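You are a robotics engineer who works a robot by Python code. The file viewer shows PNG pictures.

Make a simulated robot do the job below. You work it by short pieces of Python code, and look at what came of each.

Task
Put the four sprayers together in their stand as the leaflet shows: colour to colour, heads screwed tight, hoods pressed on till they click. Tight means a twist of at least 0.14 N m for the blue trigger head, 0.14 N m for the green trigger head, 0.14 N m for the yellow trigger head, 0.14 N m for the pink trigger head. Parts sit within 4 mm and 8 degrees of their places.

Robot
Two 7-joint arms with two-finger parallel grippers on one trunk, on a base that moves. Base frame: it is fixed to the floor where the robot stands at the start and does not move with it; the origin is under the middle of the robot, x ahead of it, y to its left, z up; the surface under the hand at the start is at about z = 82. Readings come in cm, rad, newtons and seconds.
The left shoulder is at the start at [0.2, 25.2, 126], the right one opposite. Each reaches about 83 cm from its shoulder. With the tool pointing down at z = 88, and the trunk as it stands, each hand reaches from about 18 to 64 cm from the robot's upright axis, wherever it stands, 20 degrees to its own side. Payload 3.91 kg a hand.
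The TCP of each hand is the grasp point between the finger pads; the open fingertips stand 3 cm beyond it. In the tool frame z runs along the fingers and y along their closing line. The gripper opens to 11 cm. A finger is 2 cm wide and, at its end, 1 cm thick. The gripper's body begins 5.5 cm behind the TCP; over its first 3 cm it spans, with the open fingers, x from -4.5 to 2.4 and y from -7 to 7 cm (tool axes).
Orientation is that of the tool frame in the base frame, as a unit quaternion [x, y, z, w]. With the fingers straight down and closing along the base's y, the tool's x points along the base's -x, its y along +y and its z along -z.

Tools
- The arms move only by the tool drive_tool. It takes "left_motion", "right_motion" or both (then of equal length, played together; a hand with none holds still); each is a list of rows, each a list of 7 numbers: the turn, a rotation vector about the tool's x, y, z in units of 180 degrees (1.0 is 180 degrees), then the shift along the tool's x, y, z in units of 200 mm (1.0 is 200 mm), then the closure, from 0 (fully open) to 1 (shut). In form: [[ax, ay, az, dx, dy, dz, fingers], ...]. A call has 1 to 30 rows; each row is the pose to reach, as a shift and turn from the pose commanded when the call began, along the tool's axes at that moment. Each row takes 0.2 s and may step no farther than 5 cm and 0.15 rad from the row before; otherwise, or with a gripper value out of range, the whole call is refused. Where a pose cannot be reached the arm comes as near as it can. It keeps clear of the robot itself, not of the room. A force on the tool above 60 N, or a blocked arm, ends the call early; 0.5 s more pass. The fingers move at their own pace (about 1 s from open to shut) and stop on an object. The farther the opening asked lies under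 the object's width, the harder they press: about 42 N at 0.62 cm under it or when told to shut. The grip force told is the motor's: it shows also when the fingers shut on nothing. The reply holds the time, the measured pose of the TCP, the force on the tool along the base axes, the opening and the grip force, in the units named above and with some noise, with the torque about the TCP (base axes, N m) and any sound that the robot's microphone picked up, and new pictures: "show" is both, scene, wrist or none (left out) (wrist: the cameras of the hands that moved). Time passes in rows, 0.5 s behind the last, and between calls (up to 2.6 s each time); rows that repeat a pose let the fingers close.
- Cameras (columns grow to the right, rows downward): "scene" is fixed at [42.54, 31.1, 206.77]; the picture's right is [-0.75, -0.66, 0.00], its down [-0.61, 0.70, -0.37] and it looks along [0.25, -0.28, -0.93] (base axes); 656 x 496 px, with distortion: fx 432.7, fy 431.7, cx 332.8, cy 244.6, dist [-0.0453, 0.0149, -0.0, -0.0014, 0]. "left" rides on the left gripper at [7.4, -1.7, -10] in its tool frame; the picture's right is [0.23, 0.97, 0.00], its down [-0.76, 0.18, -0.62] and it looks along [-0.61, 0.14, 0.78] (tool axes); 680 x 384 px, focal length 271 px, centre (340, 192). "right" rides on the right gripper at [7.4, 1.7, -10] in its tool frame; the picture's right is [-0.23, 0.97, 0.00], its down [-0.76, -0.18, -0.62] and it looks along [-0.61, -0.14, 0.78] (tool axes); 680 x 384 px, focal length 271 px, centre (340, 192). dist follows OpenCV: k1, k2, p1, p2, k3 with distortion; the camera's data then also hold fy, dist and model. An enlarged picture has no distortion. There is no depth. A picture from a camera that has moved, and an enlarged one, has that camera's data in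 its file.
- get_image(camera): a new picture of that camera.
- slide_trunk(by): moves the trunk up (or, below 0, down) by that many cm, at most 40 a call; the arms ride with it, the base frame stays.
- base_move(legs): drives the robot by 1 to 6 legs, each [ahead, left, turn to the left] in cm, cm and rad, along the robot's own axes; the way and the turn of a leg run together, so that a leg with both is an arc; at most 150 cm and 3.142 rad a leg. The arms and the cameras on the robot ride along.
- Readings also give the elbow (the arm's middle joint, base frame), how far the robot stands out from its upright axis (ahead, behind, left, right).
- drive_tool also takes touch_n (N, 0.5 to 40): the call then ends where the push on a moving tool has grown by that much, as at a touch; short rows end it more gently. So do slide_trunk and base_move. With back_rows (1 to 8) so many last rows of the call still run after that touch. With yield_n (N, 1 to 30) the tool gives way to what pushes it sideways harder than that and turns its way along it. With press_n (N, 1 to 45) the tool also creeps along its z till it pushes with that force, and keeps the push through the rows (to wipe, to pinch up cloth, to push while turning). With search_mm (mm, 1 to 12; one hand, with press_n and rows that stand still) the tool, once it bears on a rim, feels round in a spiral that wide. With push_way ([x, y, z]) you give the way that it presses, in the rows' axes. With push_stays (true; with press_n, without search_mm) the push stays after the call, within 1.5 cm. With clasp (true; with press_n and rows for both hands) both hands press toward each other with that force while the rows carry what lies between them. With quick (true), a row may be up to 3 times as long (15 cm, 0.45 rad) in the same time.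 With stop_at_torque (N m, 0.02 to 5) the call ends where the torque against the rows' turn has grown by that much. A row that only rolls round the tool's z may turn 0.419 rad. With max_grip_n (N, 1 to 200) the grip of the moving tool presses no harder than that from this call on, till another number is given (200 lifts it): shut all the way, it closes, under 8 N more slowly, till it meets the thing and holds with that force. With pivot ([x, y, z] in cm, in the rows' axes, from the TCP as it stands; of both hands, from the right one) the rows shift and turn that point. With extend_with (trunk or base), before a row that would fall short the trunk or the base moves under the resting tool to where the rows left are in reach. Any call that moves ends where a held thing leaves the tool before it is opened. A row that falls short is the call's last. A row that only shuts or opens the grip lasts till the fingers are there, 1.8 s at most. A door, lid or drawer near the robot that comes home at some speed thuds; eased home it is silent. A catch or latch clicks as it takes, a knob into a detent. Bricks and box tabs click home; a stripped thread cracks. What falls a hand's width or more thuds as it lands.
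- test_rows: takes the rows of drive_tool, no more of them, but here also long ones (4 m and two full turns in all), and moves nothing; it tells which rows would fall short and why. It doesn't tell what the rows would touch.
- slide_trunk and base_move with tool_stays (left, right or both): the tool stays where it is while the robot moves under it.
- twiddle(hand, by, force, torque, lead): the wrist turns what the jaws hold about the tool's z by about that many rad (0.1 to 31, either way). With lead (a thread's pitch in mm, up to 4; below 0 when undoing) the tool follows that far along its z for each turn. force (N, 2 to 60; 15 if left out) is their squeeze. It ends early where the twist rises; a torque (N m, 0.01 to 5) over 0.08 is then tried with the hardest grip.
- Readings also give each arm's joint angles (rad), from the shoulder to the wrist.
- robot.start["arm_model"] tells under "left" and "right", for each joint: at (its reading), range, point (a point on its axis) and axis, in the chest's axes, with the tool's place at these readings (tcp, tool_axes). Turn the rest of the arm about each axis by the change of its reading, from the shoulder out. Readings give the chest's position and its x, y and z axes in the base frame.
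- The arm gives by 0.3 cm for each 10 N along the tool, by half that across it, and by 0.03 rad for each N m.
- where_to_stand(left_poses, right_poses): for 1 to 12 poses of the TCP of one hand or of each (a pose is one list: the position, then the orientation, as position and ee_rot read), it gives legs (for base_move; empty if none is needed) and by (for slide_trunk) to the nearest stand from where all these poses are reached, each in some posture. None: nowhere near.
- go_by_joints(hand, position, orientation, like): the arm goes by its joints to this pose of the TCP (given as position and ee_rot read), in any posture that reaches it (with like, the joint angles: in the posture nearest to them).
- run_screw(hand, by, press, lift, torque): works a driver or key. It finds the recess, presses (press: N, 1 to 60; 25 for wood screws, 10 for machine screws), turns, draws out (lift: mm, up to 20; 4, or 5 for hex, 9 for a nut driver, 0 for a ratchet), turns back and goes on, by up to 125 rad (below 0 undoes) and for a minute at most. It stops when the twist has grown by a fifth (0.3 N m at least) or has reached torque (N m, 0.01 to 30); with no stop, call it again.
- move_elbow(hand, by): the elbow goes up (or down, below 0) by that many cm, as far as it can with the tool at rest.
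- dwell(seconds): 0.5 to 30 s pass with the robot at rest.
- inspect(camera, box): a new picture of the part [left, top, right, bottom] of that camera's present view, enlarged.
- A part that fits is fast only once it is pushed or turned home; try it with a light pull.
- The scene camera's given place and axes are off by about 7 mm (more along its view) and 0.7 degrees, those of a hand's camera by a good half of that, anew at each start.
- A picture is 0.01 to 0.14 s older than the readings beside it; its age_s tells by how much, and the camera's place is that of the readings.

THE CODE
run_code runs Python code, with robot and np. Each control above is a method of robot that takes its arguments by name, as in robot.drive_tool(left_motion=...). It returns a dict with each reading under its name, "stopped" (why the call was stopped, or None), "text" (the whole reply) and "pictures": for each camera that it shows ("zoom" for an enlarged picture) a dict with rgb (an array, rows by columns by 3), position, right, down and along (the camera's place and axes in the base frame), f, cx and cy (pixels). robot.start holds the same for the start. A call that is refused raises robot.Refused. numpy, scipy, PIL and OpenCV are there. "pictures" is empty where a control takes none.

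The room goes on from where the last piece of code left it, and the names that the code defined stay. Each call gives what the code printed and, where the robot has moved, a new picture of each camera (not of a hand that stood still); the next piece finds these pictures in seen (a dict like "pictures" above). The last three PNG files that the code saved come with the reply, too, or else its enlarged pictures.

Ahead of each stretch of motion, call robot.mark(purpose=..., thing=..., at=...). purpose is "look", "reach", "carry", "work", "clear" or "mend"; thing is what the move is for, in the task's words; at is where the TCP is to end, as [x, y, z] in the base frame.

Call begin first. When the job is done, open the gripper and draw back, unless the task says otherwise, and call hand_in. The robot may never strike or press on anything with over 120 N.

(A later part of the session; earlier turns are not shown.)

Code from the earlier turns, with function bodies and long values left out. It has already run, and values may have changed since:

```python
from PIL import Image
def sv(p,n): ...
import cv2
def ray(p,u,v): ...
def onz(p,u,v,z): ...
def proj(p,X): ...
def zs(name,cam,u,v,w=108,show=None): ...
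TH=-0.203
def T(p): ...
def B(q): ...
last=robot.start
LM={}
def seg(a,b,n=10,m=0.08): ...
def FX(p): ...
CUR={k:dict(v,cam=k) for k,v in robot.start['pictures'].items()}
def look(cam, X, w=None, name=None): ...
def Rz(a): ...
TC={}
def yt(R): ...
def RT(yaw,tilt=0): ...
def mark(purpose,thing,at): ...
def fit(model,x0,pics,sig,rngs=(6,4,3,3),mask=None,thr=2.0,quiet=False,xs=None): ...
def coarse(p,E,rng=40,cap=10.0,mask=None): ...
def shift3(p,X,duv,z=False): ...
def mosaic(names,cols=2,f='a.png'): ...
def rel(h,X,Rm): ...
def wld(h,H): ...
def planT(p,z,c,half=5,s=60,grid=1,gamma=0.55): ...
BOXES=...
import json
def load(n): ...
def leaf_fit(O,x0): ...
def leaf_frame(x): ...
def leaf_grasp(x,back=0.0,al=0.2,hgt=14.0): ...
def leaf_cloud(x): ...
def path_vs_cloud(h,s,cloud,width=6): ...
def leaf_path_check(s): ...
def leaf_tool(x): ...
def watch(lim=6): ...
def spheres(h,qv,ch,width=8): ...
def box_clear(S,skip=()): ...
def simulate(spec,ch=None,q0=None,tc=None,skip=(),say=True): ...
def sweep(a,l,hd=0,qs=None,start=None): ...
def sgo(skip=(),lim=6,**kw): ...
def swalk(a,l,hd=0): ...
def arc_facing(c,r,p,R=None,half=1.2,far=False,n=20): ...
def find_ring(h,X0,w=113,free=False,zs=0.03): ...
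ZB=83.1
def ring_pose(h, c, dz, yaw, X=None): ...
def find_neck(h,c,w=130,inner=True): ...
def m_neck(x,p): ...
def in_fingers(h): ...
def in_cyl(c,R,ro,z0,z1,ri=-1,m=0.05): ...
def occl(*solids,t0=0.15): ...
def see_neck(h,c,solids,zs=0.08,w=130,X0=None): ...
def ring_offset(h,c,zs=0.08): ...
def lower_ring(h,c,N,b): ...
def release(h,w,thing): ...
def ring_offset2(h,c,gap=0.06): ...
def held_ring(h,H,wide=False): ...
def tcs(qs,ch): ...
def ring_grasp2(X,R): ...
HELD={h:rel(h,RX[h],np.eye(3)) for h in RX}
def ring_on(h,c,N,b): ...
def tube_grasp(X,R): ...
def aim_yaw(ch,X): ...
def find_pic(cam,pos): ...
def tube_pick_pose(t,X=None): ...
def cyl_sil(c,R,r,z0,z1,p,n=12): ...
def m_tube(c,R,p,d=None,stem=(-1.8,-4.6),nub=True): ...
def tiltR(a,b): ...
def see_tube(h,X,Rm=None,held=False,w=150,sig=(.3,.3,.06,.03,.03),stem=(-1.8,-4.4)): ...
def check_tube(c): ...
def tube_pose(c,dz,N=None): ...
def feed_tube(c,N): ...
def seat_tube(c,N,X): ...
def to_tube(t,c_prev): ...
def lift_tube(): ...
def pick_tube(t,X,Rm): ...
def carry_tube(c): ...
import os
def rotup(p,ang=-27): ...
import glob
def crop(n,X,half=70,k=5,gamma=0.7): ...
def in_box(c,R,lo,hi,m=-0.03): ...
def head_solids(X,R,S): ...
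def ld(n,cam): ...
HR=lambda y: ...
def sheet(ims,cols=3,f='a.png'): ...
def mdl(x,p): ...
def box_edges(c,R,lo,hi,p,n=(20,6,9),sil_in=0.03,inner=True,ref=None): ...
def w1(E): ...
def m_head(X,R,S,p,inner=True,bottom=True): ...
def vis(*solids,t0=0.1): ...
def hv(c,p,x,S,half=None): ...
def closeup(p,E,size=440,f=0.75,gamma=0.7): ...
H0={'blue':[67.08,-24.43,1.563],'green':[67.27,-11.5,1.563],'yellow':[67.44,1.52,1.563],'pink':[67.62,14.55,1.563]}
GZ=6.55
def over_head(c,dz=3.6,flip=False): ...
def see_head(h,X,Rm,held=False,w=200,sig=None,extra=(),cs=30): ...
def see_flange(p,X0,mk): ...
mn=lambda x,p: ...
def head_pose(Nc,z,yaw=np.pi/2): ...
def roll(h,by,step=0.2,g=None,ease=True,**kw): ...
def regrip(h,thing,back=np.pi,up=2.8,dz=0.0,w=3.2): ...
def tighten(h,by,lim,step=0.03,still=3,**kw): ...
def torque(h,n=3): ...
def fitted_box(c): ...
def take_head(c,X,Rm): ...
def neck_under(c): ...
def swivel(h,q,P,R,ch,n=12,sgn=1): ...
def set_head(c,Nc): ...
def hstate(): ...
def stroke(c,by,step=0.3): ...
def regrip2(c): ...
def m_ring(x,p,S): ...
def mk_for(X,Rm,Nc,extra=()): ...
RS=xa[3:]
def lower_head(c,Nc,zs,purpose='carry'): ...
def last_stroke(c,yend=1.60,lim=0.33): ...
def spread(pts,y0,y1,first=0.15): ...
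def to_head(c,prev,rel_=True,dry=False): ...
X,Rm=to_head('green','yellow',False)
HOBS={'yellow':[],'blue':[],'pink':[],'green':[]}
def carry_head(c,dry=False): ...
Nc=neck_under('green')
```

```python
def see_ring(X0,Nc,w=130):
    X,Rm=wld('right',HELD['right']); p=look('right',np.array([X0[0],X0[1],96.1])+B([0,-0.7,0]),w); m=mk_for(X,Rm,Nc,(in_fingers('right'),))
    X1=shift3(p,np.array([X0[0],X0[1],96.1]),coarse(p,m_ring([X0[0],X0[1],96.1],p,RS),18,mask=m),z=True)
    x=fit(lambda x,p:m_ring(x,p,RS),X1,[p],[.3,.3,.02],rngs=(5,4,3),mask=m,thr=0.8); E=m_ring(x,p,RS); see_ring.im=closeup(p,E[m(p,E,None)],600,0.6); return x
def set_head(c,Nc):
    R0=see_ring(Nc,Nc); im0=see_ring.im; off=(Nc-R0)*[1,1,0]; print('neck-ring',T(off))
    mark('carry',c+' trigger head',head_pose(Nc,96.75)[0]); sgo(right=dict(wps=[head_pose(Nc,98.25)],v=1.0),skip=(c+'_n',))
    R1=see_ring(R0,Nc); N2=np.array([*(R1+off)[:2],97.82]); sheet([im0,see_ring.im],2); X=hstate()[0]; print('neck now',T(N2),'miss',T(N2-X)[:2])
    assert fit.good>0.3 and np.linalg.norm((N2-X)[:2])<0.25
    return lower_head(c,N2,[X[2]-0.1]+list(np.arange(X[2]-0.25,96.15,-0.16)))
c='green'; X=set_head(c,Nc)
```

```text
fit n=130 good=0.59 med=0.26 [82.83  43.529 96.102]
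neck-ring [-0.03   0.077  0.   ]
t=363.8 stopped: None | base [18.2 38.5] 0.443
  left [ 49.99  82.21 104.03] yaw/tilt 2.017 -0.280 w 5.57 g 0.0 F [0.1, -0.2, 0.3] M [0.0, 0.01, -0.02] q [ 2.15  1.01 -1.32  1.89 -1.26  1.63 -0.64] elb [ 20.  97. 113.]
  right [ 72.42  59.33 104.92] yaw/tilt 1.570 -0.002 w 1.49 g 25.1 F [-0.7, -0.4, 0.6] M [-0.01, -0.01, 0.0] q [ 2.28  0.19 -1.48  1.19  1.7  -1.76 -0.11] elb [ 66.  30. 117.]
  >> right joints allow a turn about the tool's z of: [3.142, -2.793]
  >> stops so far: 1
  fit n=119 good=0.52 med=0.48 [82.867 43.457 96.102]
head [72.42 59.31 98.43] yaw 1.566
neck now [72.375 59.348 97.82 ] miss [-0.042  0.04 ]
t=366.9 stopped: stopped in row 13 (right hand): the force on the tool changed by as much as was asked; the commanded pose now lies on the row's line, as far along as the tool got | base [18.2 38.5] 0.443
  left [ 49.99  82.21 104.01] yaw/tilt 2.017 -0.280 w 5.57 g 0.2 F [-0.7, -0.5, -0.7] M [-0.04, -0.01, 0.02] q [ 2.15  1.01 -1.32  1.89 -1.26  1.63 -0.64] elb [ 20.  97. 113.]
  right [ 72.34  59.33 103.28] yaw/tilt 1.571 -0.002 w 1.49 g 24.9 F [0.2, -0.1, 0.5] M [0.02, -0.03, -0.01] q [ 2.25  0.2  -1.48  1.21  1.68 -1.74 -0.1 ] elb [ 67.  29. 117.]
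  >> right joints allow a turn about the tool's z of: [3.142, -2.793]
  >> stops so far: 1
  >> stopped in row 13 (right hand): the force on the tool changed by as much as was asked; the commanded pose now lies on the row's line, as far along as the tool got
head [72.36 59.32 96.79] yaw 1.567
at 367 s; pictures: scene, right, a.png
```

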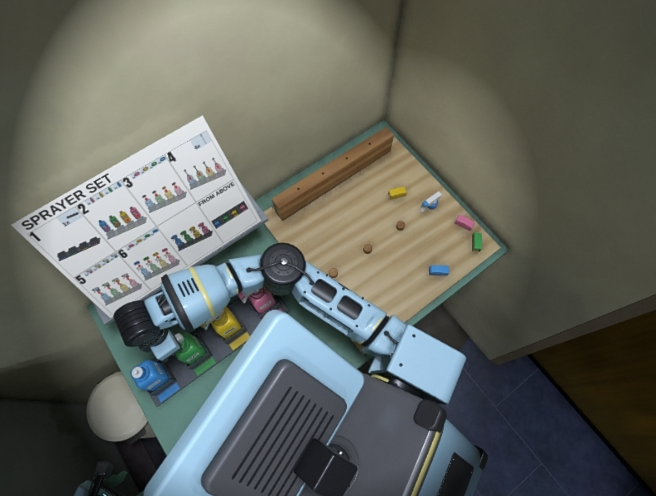

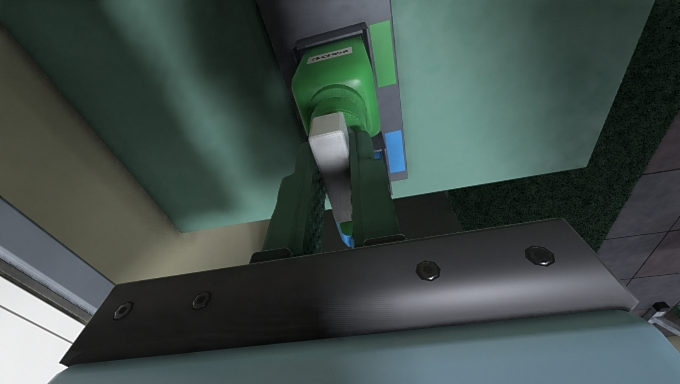

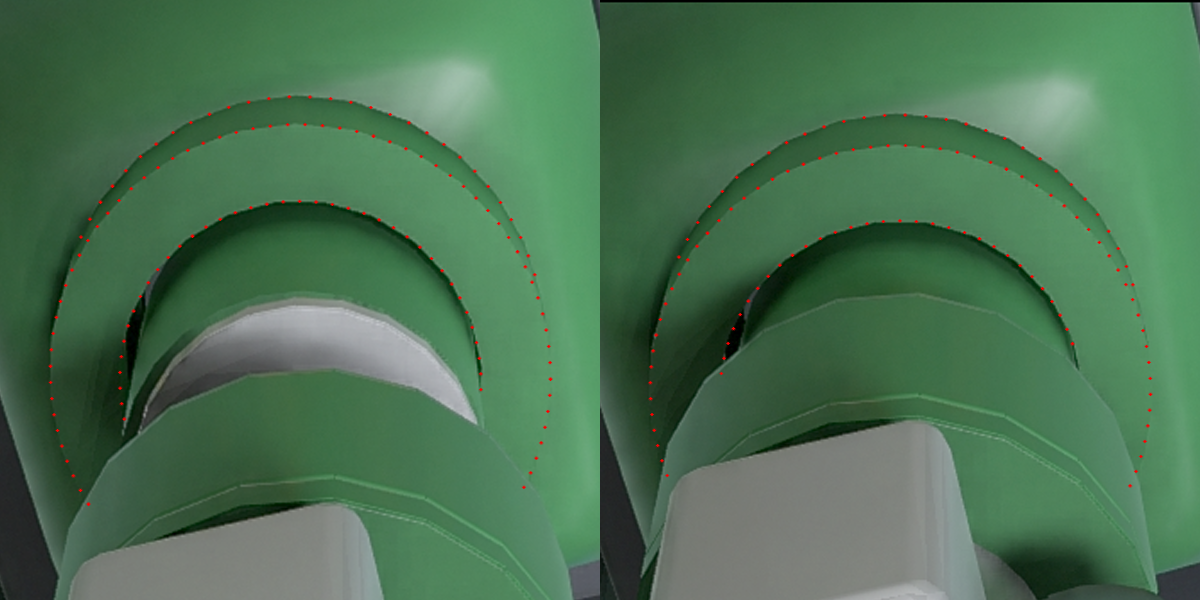

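```python
def regrip2(c):
    X,Rm=wld('right',HELD['right']); dz=0.2+np.clip(GZ-HELD['right'][0][2],-0.15,0.15)
    regrip('right',c+' trigger head',dz=dz); assert abs(last['right_width']-1.5)<0.1
    X2,Rm2=see_head('right',X,Rm,held=True,w=260,cs=10); HELD['right']=rel('right',X2,Rm2); print(HELD['right'][0])
def screw(c,first=3.05):
    for k in range(3):
        X,Rm,y=stroke(c,first if k==0 else 3.14,0.3)
        if last['stopped']: raise Exception('stopped early')
        regrip2(c)
    last_stroke(c)
screw(c); sv(look('scene',B([72.4,60,97]),60),'b.png')
```

```text
t=369.7 stopped: None | base [18.2 38.5] 0.443
  left [ 49.98  82.21 104.02] yaw/tilt 2.017 -0.280 w 5.57 g 0.1 F [0.5, -0.5, 0.0] M [0.03, 0.02, 0.0] q [ 2.15  1.01 -1.32  1.89 -1.26  1.63 -0.64] elb [ 20.  97. 113.]
  right [ 72.25  59.21 103.04] yaw/tilt -1.477 0.000 w 1.49 g 24.6 F [1.2, 0.1, 3.0] M [-0.02, 0.01, 0.04] q [ 2.22  0.2  -1.43  1.22  1.64 -1.77  2.95] elb [ 67.  30. 116.]
  >> right joints allow a turn about the tool's z of: [0.0, -5.934]
  >> stops so far: 1
head [72.24 59.21 96.55] yaw -1.481
t=374.2 stopped: None | base [18.2 38.5] 0.443
  left [ 49.99  82.21 104.02] yaw/tilt 2.017 -0.280 w 5.57 g 0.0 F [-0.5, 0.3, -0.5] M [0.02, 0.02, 0.0] q [ 2.18  1.02 -1.35  1.89 -1.25  1.62 -0.64] elb [ 20.  97. 113.]
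  right [ 72.42  59.35 103.27] yaw/tilt 1.666 0.003 w 1.49 g 27.3 F [-0.1, -0.6, 0.0] M [-0.02, 0.03, 0.01] q [ 2.23  0.2  -1.44  1.21  1.66 -1.77 -0.19] elb [ 66.  30. 116.]
  >> right joints allow a turn about the tool's z of: [3.142, -2.793]
  >> stops so far: 1
  head [72.393 59.359 96.641] yaw -1.477 lean [0.005 0.    1.   ] good 0.17
[0.007 0.003 6.629]
t=377.1 stopped: None | base [18.2 38.5] 0.441
  left [ 49.99  82.2  104.02] yaw/tilt 2.017 -0.280 w 5.57 g 0.1 F [0.4, 0.8, 0.3] M [0.0, 0.03, 0.0] q [ 2.18  1.02 -1.35  1.89 -1.25  1.62 -0.64] elb [ 20.  97. 113.]
  right [ 72.33  59.16 103.14] yaw/tilt -1.476 0.000 w 1.49 g 27.8 F [1.7, -1.5, 2.6] M [-0.18, -0.13, 0.0] q [ 2.18  0.2  -1.36  1.22  1.58 -1.82  2.95] elb [ 67.  30. 115.]
  >> right joints allow a turn about the tool's z of: [0.0, -5.934]
  >> stops so far: 1
head [72.34 59.17 96.51] yaw 1.665
t=381.9 stopped: None | base [18.2 38.5] 0.443
  left [ 50.    82.21 104.01] yaw/tilt 2.017 -0.280 w 5.57 g 0.1 F [0.6, -0.3, 0.6] M [-0.01, 0.04, 0.03] q [ 2.15  1.02 -1.33  1.89 -1.26  1.62 -0.64] elb [ 20.  97. 113.]
  right [ 72.36  59.39 103.14] yaw/tilt 1.670 0.005 w 1.5 g 25.1 F [0.0, -0.1, -1.2] M [-0.04, -0.04, 0.0] q [ 2.21  0.2  -1.43  1.22  1.64 -1.77 -0.2 ] elb [ 67.  30. 116.]
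  >> right joints allow a turn about the tool's z of: [3.142, -2.793]
  >> stops so far: 1
  head [72.376 59.415 96.548] yaw 1.666 lean [-0.003 -0.003  1.   ] good 0.26
[ 0.009 -0.033  6.588]
t=385.0 stopped: None | base [18.2 38.5] 0.441
  left [ 49.98  82.2  104.02] yaw/tilt 2.017 -0.280 w 5.57 g 0.1 F [1.1, -0.7, -0.4] M [-0.01, 0.0, -0.02] q [ 2.15  1.02 -1.33  1.89 -1.26  1.62 -0.64] elb [ 20.  97. 113.]
  right [ 72.32  59.24 102.92] yaw/tilt -1.473 -0.002 w 1.49 g 24.9 F [0.7, -0.8, 5.0] M [-0.11, -0.12, 0.07] q [ 2.15  0.19 -1.34  1.22  1.55 -1.82  2.95] elb [ 67.  30. 114.]
  >> right joints allow a turn about the tool's z of: [0.0, -5.934]
  >> stops so far: 1
head [72.3  59.26 96.33] yaw -1.477
t=390.1 stopped: None | base [18.2 38.5] 0.443
  left [ 50.    82.21 104.01] yaw/tilt 2.017 -0.280 w 5.57 g 0.1 F [-0.3, 0.8, 0.0] M [0.0, 0.0, 0.0] q [ 2.15  1.02 -1.34  1.89 -1.26  1.62 -0.65] elb [ 20.  97. 113.]
  right [ 72.35  59.38 102.92] yaw/tilt 1.669 0.003 w 1.5 g 27.3 F [0.3, 0.2, 1.6] M [0.02, -0.01, 0.0] q [ 2.17  0.2  -1.38  1.22  1.59 -1.8  -0.19] elb [ 67.  30. 115.]
  >> right joints allow a turn about the tool's z of: [3.142, -2.793]
  >> stops so far: 1
  head [72.352 59.468 96.369] yaw -1.474 lean [-0.003 -0.006  1.   ] good 0.16
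[-0.068 -0.027  6.552]
head [72.35 59.47 96.37] yaw -1.474
t=395.9 stopped: None | base [18.2 38.5] 0.443
  left [ 50.    82.21 104.  ] yaw/tilt 2.017 -0.280 w 5.57 g 0.1 F [-0.6, 0.2, 0.2] M [0.04, 0.01, 0.0] q [ 2.15  1.02 -1.33  1.89 -1.26  1.62 -0.65] elb [ 20.  97. 114.]
  right [ 72.33  59.21 102.74] yaw/tilt -1.537 -0.005 w 1.49 g 27.4 F [2.3, 0.0, 1.2] M [-0.04, -0.16, 0.25] q [ 2.25  0.21 -1.53  1.23  1.71 -1.7   3.01] elb [ 67.  30. 117.]
  >> right joints allow a turn about the tool's z of: [0.0, -5.934]
  >> stops so far: 1
head [72.31 59.18 96.19] yaw 1.604
Mz [0.25 0.26] mean 0.255
at 396 s; pictures: scene, right, b.png
```

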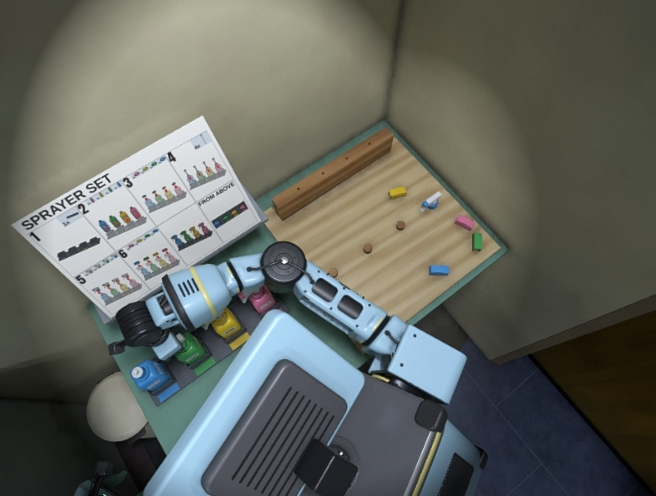

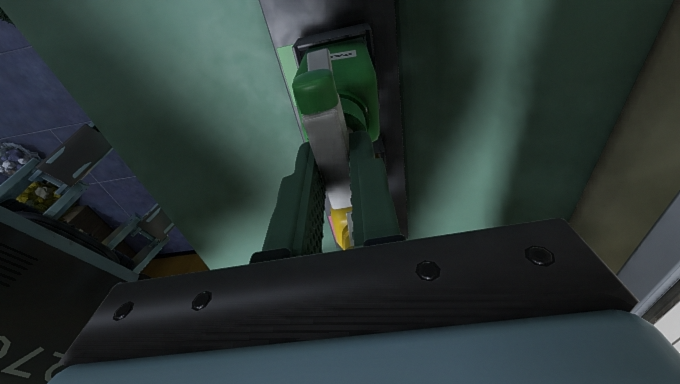

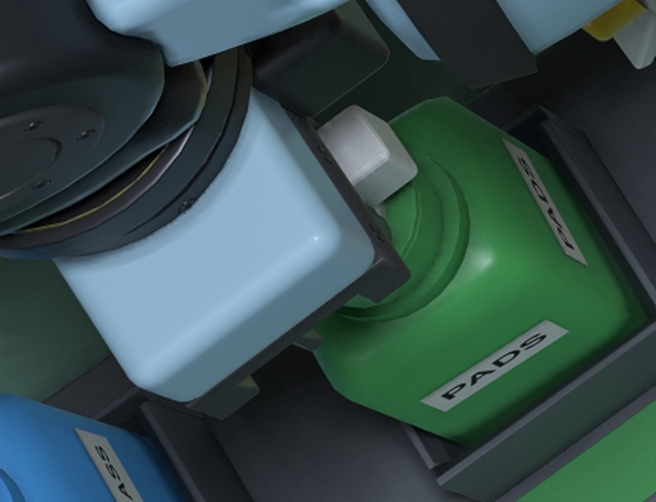

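```python
P,R=TC['right']; Cc=P+R@[8,1.7,-11]; print(T(P),T(Cc))
a=look('scene',Cc,60); b=look('scene',B([67,-34,83]),100)
Image.fromarray(np.hstack([planT(a,Cc[2],Cc,5,65),planT(b,82.4,B([67,-32,0]),5,65)])).save('a.png'); mosaic([a,b],2,'b.png')
```

```text
[ 72.326  59.21  102.741] [ 73.742  67.207 113.783]
at 396 s; pictures: a.png, b.png
```

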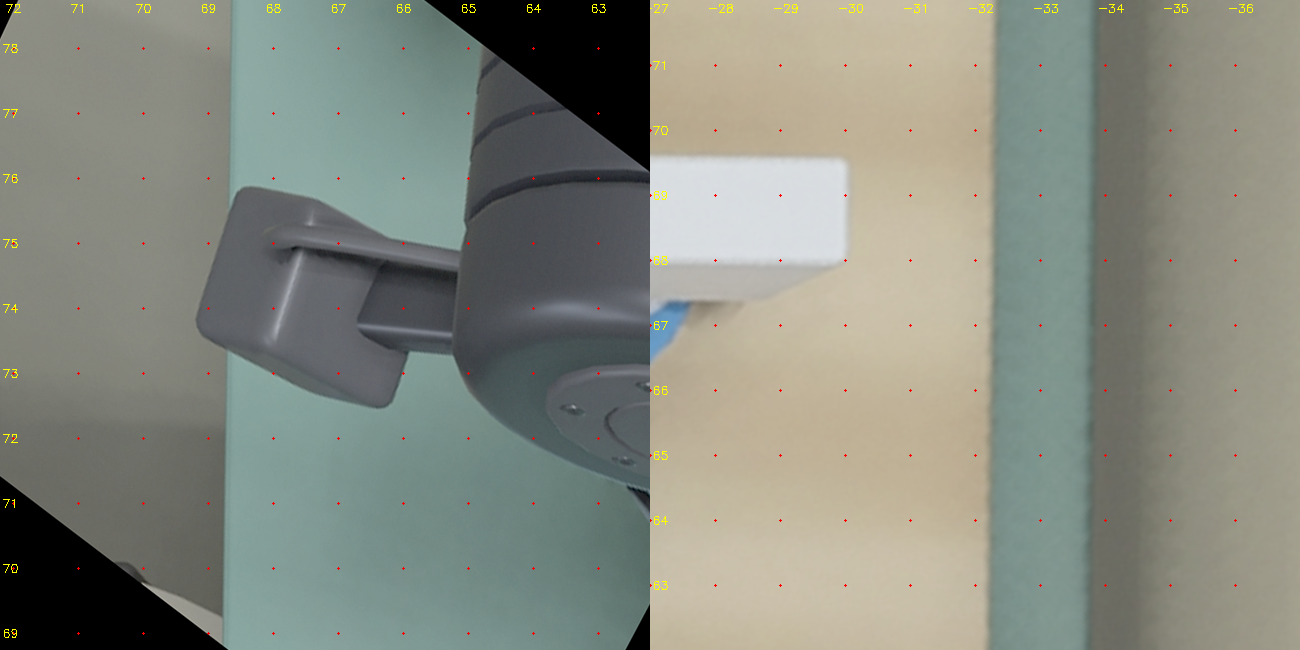

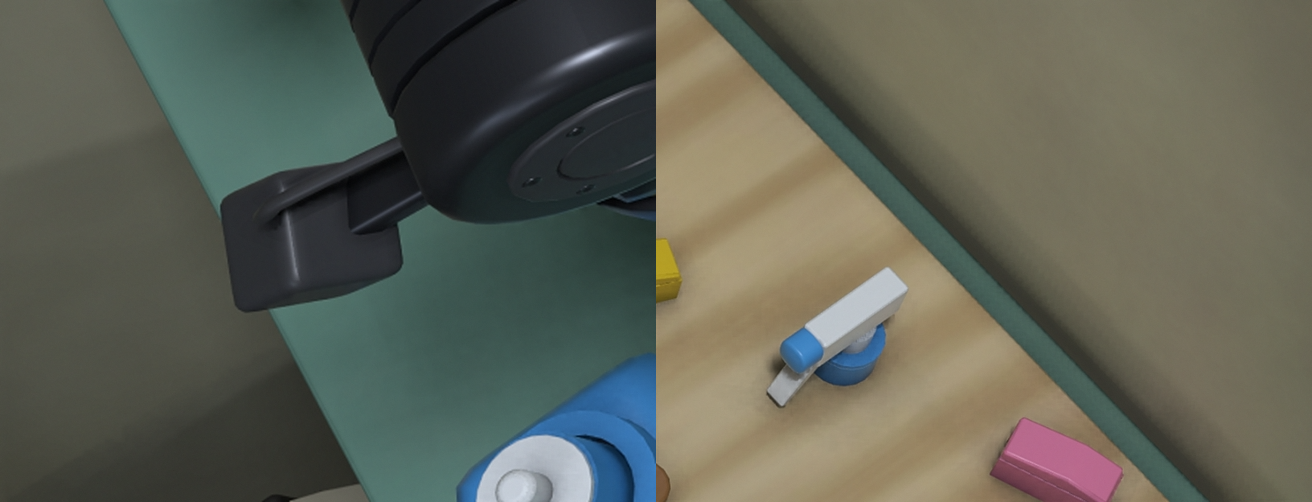

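```python
pw=zs('_','scene',485,345,108); pw['cam']='scene'
pc=zs('_','scene',388,118,108); pc['cam']='scene'
mosaic([(255*(q_['rgb']/255.)**0.5).astype(np.uint8) for q_ in (pw,pc)],2,'a.png')
HP0={'yellow':[77.4,-18.7],'blue':[49.3,-11.3],'pink':[56,-28.8],'green':[49,-27.2]}
ims=[]
for c_ in HP0:
    q_=look('scene',B([*HP0[c_],84.3]),60); HOBS[c_].append(q_); ims.append(planT(q_,85.4,B([*HP0[c_],0]),5,60))
sheet(ims,2,'b.png')
P,R=TC['right']; cr=FX(CUR['right'])
for u,v in [(115,283),(563,218),(60,365),(640,305)]:
    o,d=ray(cr,u,v); o=R.T@(o-P); d=R.T@d; print((o+d*(2.4-o[0])/d[0]).round(2),(o+d*(-5.5-o[2])/d[2]).round(2))
mosaic([HOBS['yellow'][0],HOBS['blue'][0]],2,'c.png')
```

```text
[ 2.4  -5.39 -5.61] [ 2.27 -5.58 -5.5 ]
[ 2.4   5.42 -5.68] [ 2.18  5.58 -5.5 ]
[ 2.4  -5.25 -7.55] [ -2.23 -12.07  -5.5 ]
[ 2.4   5.39 -7.55] [-2.24  8.77 -5.5 ]
at 396 s; pictures: a.png, b.png, c.png
```

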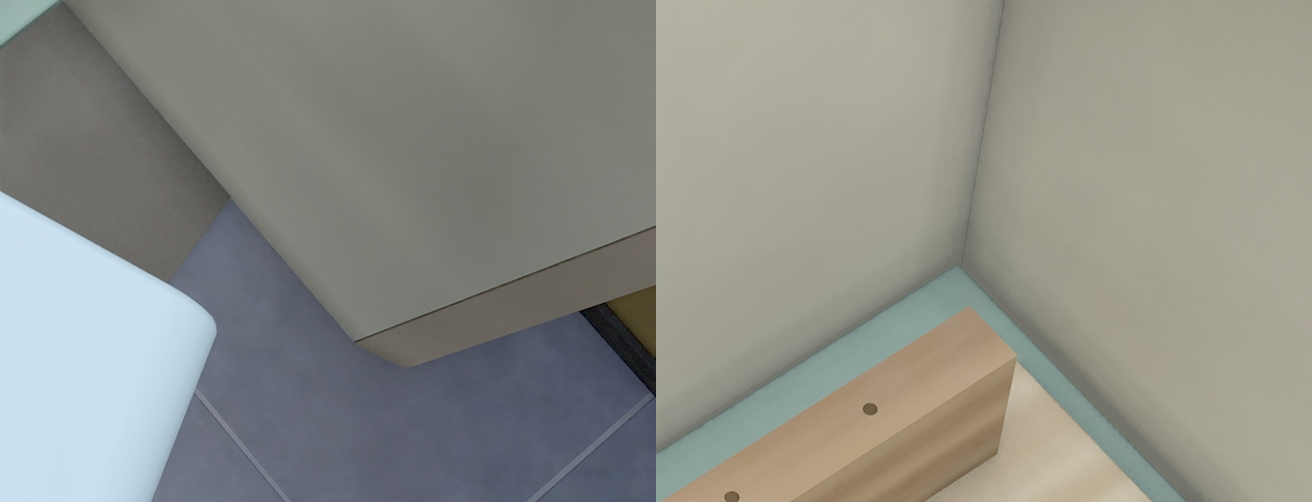

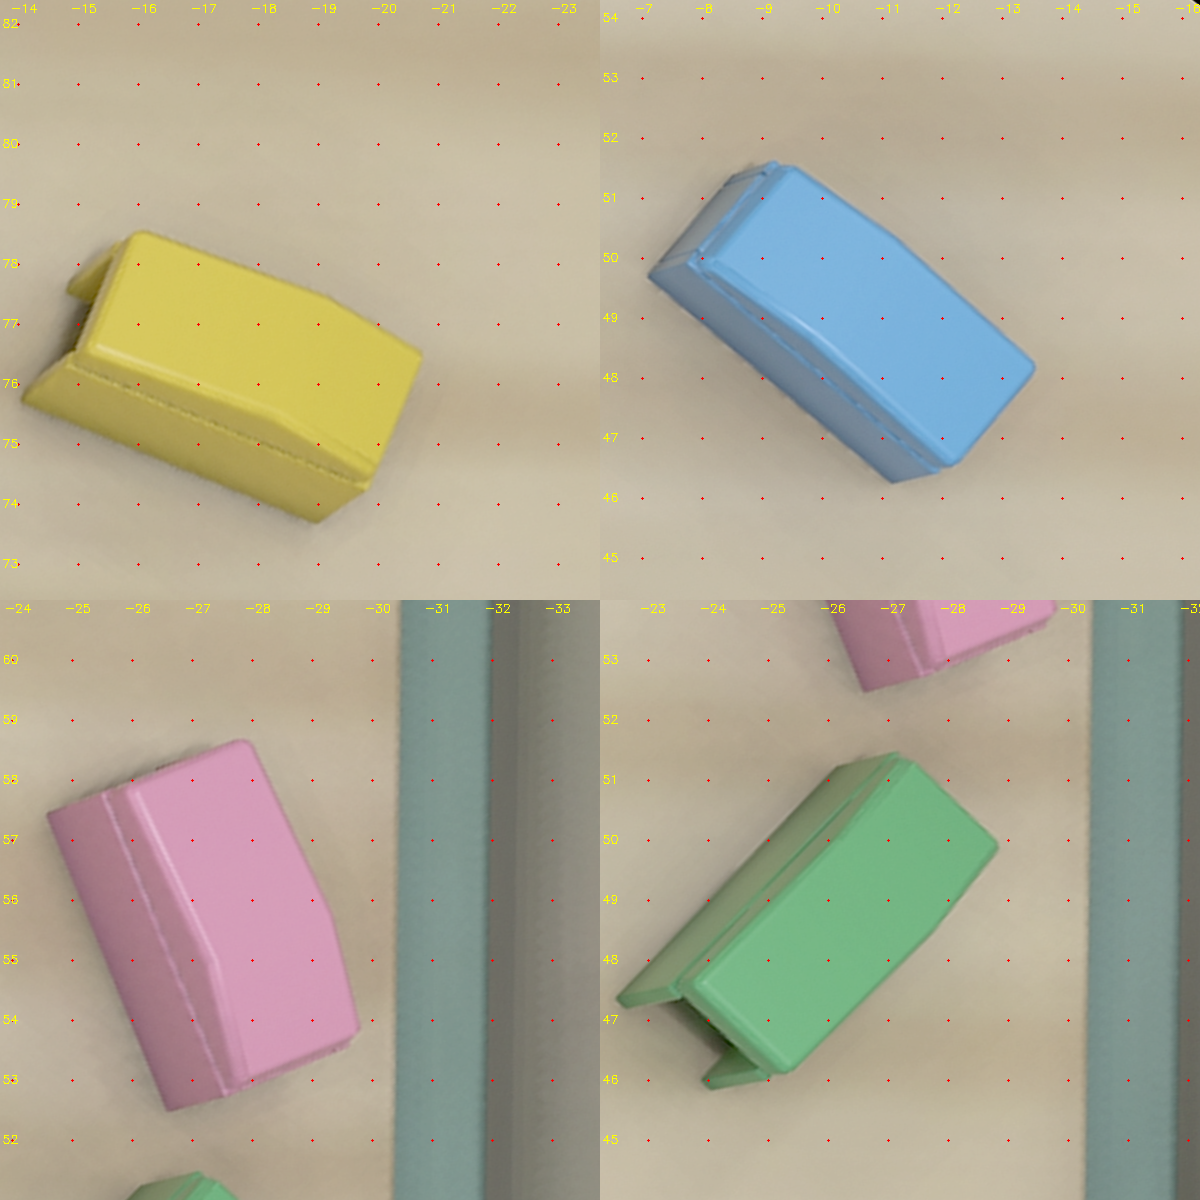

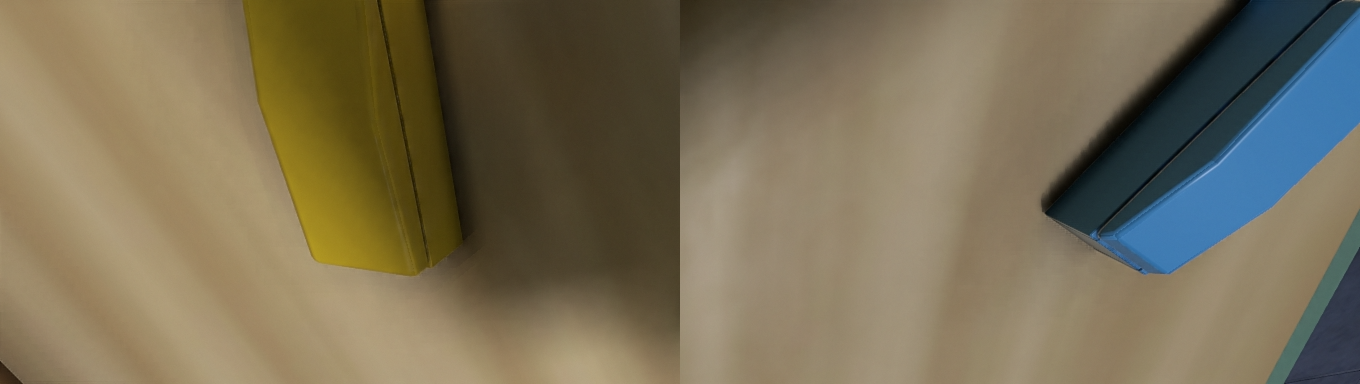

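```python
for u,v in [(355,342),(231,197),(63,3)]: print(T(onz(FX(pw),u,v,0)).round(2))
# corner line between the walls, seen from the scene camera
for u,v in [(1004-656,0),(963-656,262)]:
    o,d=ray(FX(pc),u,v); o=T(o); d=Rz(-TH)@d; print([(o+d*(L-o[1])/d[1]).round(1).tolist() for L in (-34,-34.5,-35)])
print('table corner',T(onz(FX(pc),958-656,266,82.4)).round(2))
def crop2(p,X,half,size=430,gamma=0.6):
    u,v=proj(FX(p),B(X))[0]; k=size/2/half; M=np.array([[k,0,size/2-k*u],[0,k,size/2-k*v]])
    return cv2.warpAffine((255*(p['rgb']/255.)**gamma).astype(np.uint8),M,(size,size),flags=cv2.INTER_CUBIC)
HP1={'yellow':[76.4,-17.9,84.5],'blue':[49.1,-10.6,84.5],'pink':[55.8,-27.9,84.5],'green':[48.8,-26.3,84.5]}
out=[]
for f in glob.glob('pics/*.json'):
    d=json.load(open(f)); n=os.path.basename(f)[:-5]
    if 'position' not in d or 'scene' in n: continue
    for c_,X in HP1.items():
        v=B(X)-np.array(d['position']); z=v@np.array(d['along'])
        if z<3: continue
        ff=d['f']; u=d['cx']+ff*(v@np.array(d['right']))/z; w=d['cy']+ff*(v@np.array(d['down']))/z
        if 40<u<640 and 30<w<(350 if 'zoom' in n else 220) and d['position'][2]<200: out.append((round(float(ff/np.linalg.norm(v)),1),n,c_,int(u),int(w),T(d['position']).round(0).tolist()))
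out.sort(reverse=True); sn=set()
for o in out:
    k=(o[2],tuple(o[5]),o[1].split('_')[1])
    if k not in sn and len(sn)<16: sn.add(k); print(o)
```

```text
[ 11.2  -34.04   0.  ]
[ 25.21 -34.22   0.  ]
[ 45.03 -34.34   0.  ]
[[101.9, -34.0, 103.7], [102.3, -34.5, 103.0], [102.8, -35.0, 102.3]]
[[101.7, -34.0, 83.3], [102.2, -34.5, 82.5], [102.6, -35.0, 81.6]]
table corner [102.15 -34.13  82.4 ]
(35.3, '1062_zoom', 'yellow', 385, 131, [66.0, -19.0, 103.0])
(31.2, '034_zoom', 'pink', 399, 238, [48.0, -21.0, 118.0])
(26.9, '1064_zoom', 'blue', 522, 155, [66.0, -19.0, 103.0])
(24.9, '028_zoom', 'yellow', 332, 208, [48.0, -21.0, 118.0])
(20.4, '497_right', 'yellow', 199, 65, [76.0, -12.0, 96.0])
(16.7, '484_right', 'yellow', 223, 48, [76.0, -12.0, 99.0])
(16.5, '394_right', 'yellow', 226, 64, [75.0, -11.0, 99.0])
(15.4, '027_zoom', 'yellow', 53, 200, [36.0, 23.0, 125.0])
(14.5, '1072_right', 'yellow', 136, 60, [65.0, -19.0, 100.0])
(14.2, '416_right', 'yellow', 256, 76, [74.0, -11.0, 102.0])
(12.5, '1063_right', 'yellow', 172, 46, [66.0, -19.0, 103.0])
(11.3, '439_right', 'yellow', 217, 182, [68.0, -4.0, 102.0])
(10.3, '1063_right', 'blue', 619, 59, [66.0, -19.0, 103.0])
(8.8, '476_right', 'yellow', 198, 73, [71.0, -4.0, 111.0])
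(8.5, '174_right', 'pink', 131, 178, [81.0, -18.0, 101.0])
(8.1, '473_right', 'yellow', 291, 179, [61.0, -5.0, 111.0])
at 396 s; pictures: none, as the robot has not moved
```

```python
BOXES['rightwall']=([8,-60,0],[110,-34.3,250])
OS=np.array([5.4,1.06,2.0,2.3,2.0,2.85,2.6])  # length, half width, wall top, rear top, kink x, kink z, front top
def hood_prof(S): return [(0,0),(0,S[3]),(S[4],S[5]),(S[0],S[6]),(S[0],0)]
def m_hood(X,R,S,p,inner=False,seam=True):
    v=R.T@(FX(p)['position']-X); pr=np.array(hood_prof(S),float); pr[:,0]-=S[0]/2; n=len(pr); E=[]; fv=[]
    for i in range(n):
        a,b=pr[i],pr[(i+1)%n]; t=b-a; nn=np.array([-t[1],t[0]]); fv.append(nn@(v[[0,2]]-a)>0)
    W=lambda a,y:X+R@[a[0],y,a[1]]
    for s in (-1,1):
        sv_=s*v[1]>S[1]
        for i in range(n):
            e=seg(W(pr[i],s*S[1]),W(pr[(i+1)%n],s*S[1]),[8,8,12,8,18][i],0.1); ok=(fv[i]!=sv_) or (fv[i] and sv_ and (inner or i==3))
            E.append(np.c_[e,np.full(len(e),float(ok))])
        e=seg(W((-S[0]/2,S[2]),s*S[1]),W((S[0]/2,S[2]),s*S[1]),14,0.08); E.append(np.c_[e,np.full(len(e),float(sv_ and seam))])
    for i in range(n):
        e=seg(W(pr[i],-S[1]),W(pr[i],S[1]),8,0.12); ok=(fv[i]!=fv[i-1] or (inner and fv[i] and i!=2)) and i!=4
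        E.append(np.c_[e,np.full(len(e),float(ok))])
    return np.vstack(E)
HD0={'yellow':[76.5,-17.9,1.17],'blue':[49.1,-10.6,-2.27],'pink':[55.8,-27.9,0.37],'green':[48.8,-26.3,2.35]}
ol=[('yellow',HOBS['yellow'][1]),('yellow',HOBS['yellow'][0]),('yellow',ld('028_zoom','right')),('yellow',load('497_right')),('yellow',ld('027_zoom','left')),('blue',HOBS['blue'][1]),('blue',HOBS['blue'][0]),('pink',HOBS['pink'][0]),('pink',ld('034_zoom','right')),('green',HOBS['green'][0])]
xs=[]
for i,(c_,p) in enumerate(ol):
    p['i']=i; y=HD0[c_]; X=B([y[0],y[1],ZB]); E=m_hood(X,HR(y[2]),OS,p); sc=FX(p)['f']/np.linalg.norm(FX(p)['position']-X)
    X1=shift3(p,X+[0,0,1.5],coarse(p,E,int(sc*0.5),mask=vis()),z=True); xs.append([*T(X1)[:2],y[2]])
x0=np.r_[OS,np.ravel(xs)]
def mdo(x,p):
    y=x[7+3*p['i']:10+3*p['i']]; return m_hood(B([y[0],y[1],ZB]),HR(y[2]),x[:7],p)
xo=fit(mdo,x0,[p for c_,p in ol],np.r_[[.2]*7,[.3,.3,.05]*len(ol)],rngs=(7,5,4,3,3,2),mask=vis(),thr=1.0,quiet=True)
print(fit.good,xo[:7]); print(xo[7:].reshape(-1,3))
sheet([closeup(p,mdo(xo,p)[mdo(xo,p)[:,6]>0]) for c_,p in ol if p['i']!=4],3)
```

```text
0.3710227272727273 [5.468 1.12  1.93  2.252 2.073 2.829 2.508]
[[ 76.518 -17.835   1.178]
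 [ 76.582 -17.919   1.177]
 [ 76.43  -18.038   1.177]
 [ 76.556 -17.927   1.18 ]
 [ 76.514 -18.161   1.161]
 [ 49.076 -10.729  -2.272]
 [ 49.085 -10.614  -2.274]
 [ 55.767 -27.808   0.386]
 [ 55.785 -27.848   0.382]
 [ 48.786 -26.278   2.379]]
at 396 s; pictures: a.png
```

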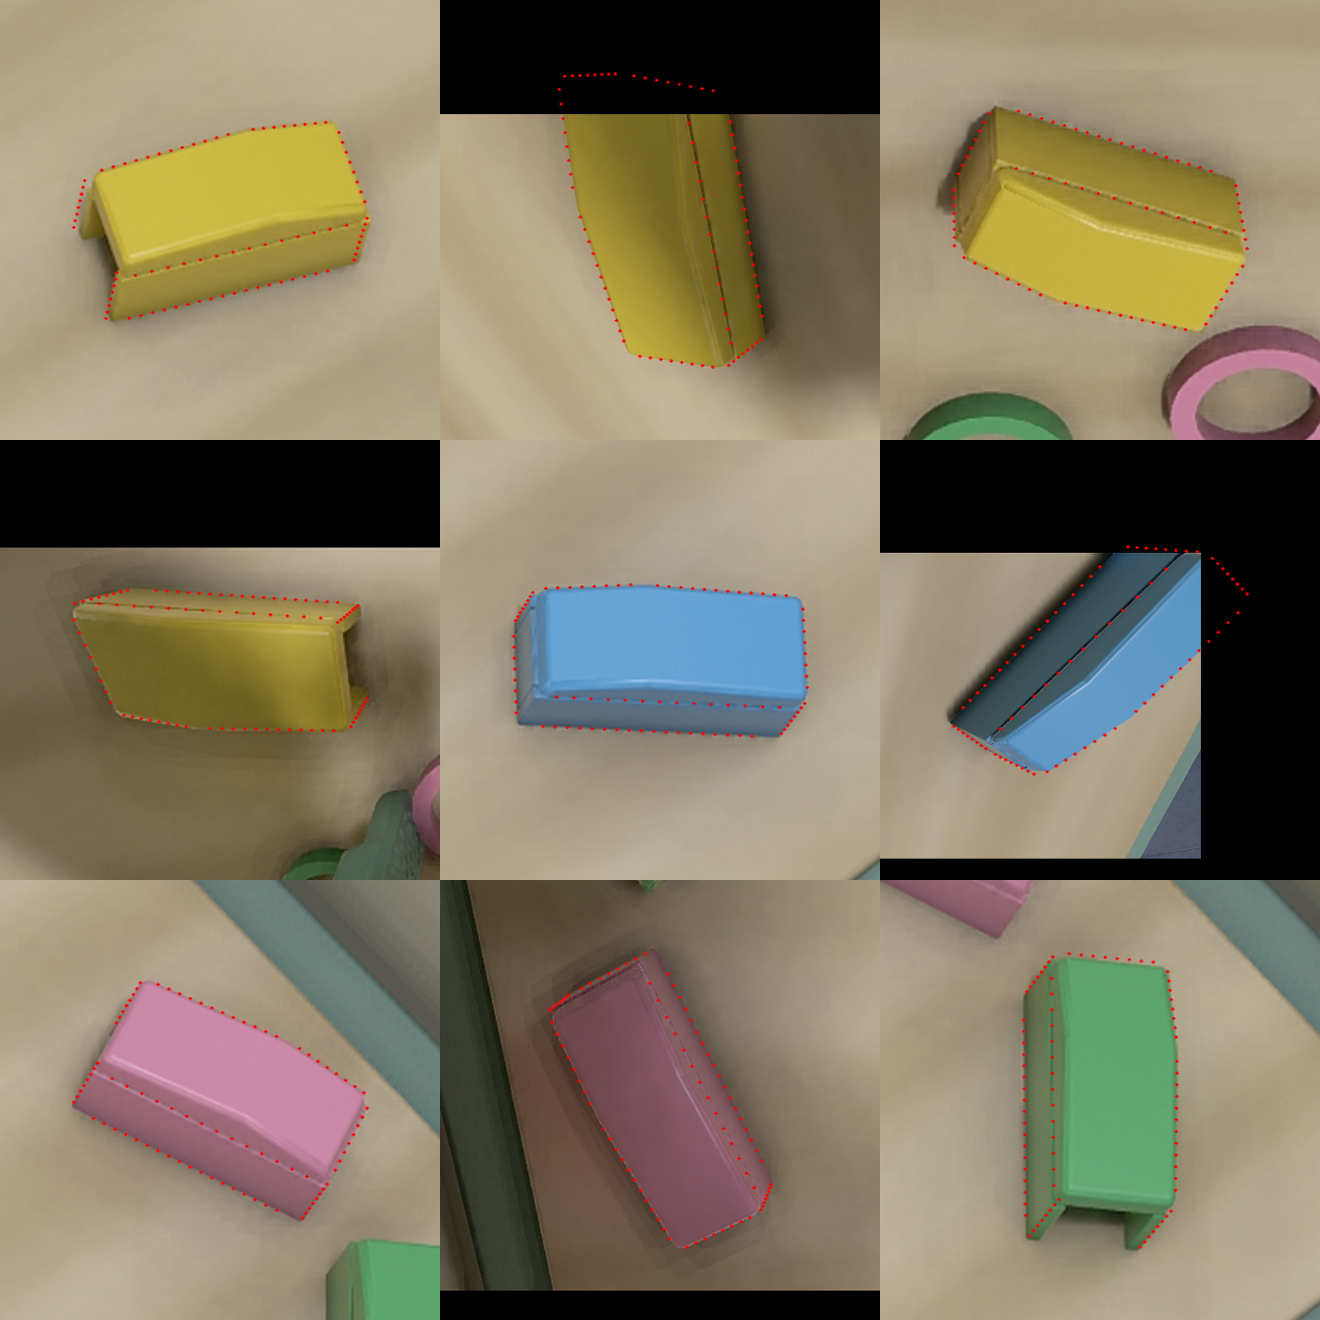

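```python
OS=xo[:7].copy(); HD0={'yellow':[76.55,-17.9,1.178],'blue':[49.08,-10.67,-2.273],'pink':[55.78,-27.83,0.384],'green':[48.79,-26.28,2.379]}
for c_,(a_,l_,_) in HD0.items(): BOXES['o_'+c_]=([a_-2.6,l_-2.6,83],[a_+2.6,l_+2.6,86])
release('right',3.3,'green trigger head'); fitted_box('green')
c='blue'; OFF=2.3; P,R=TC['right']; Pp,Rp=over_head(c); Pp=Pp+B([0,OFF,0]); y0=yt(R)[0]
wps=spread([P+[0,0,4.2],B([71,31,107]),B([69,18,97.5]),Pp+B([0,6,2.5])],y0,1.563)+[(Pp+B([0,0.3,1.5]),Rp),(Pp,Rp)]
sp=dict(wps=wps,v=3.9,w=0.14,blend=1.2); simulate({'right':sp},skip=('green_n',))
```

```text
t=397.0 stopped: None | base [18.2 38.5] 0.441
  left [ 49.99  82.2  104.02] yaw/tilt 2.017 -0.280 w 5.57 g 0.1 F [0.5, -0.2, -0.1] M [0.01, -0.02, -0.01] q [ 2.15  1.02 -1.33  1.89 -1.26  1.62 -0.65] elb [ 20.  97. 114.]
  right [ 72.34  59.2  102.74] yaw/tilt -1.542 0.004 w 3.3 g 0.1 F [1.0, -0.4, 1.0] M [-0.01, -0.01, 0.02] q [ 2.25  0.2  -1.53  1.22  1.71 -1.71  3.01] elb [ 66.  29. 117.]
  >> right joints allow a turn about the tool's z of: [0.0, -5.934]
  >> stops so far: 1
OK  rows 26 arm-arm (17.0, 1) ik 0.0 joint (0.13, 'r6') | arm {'right': (1.6, 'rightwall:17', 25)} | fingers {'right': (1.4, 'h_blue:2', 25)} {'right': [2.07, 2.05, -1.54, 1.45, 1.57, -1.6, -1.71]}
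at 397 s; pictures: scene, right
```

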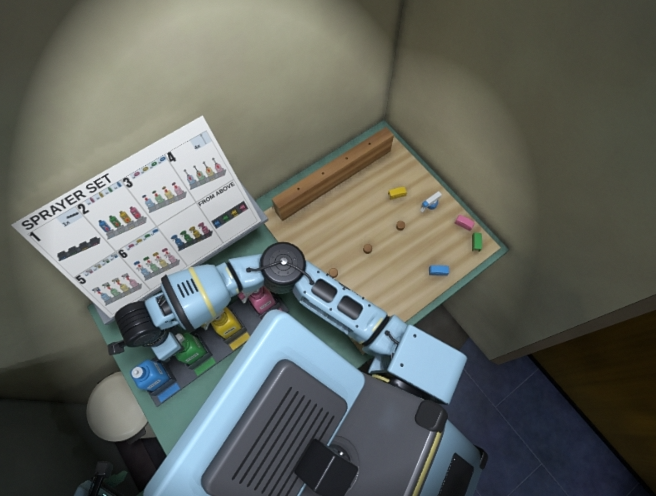

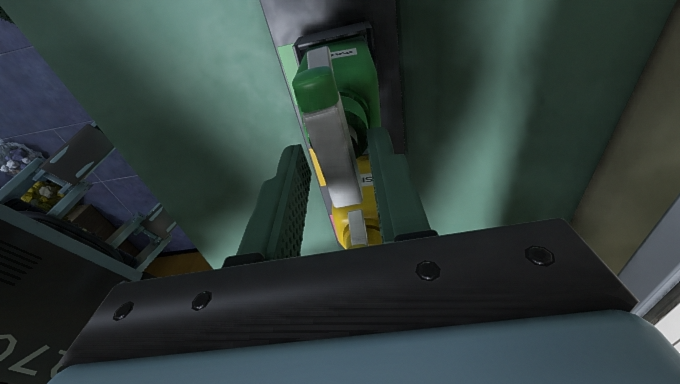

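```python
mark('reach','blue trigger head',Pp-[0,0,3.6])
sp['v']=3.5; sgo(right=sp,skip=('green_n',))
X,Rm=see_head('right',B([*H0[c][:2],ZB]),HR(H0[c][2]),w=260)
Image.fromarray(cv2.resize(see_head.im,None,fx=1.3,fy=1.3,interpolation=cv2.INTER_CUBIC)).save('a.png'); sv(look('scene',B([67,-28,100]),100),'b.png')
```

```text
t=403.1 stopped: None | base [18.2 38.5] 0.443
  left [ 49.99  82.22 104.01] yaw/tilt 2.017 -0.280 w 5.57 g 0.1 F [0.3, 0.4, 0.2] M [0.01, -0.01, -0.03] q [ 2.15  1.02 -1.33  1.89 -1.26  1.62 -0.64] elb [ 20.  97. 113.]
  right [ 67.18 -22.04  92.7 ] yaw/tilt 1.569 0.008 w 3.3 g 0.1 F [-0.6, 0.1, 0.2] M [0.0, 0.0, 0.01] q [ 2.1   2.04 -1.56  1.44  1.56 -1.61 -1.72] elb [ 38. -15. 111.]
  >> right joints allow a turn about the tool's z of: [4.712, -1.222]
  >> stops so far: 1
  head [ 67.147 -24.306  83.081] yaw 1.562 lean [-0.001  0.     1.   ] good 0.40
at 403 s; pictures: scene, right, a.png, b.png
```

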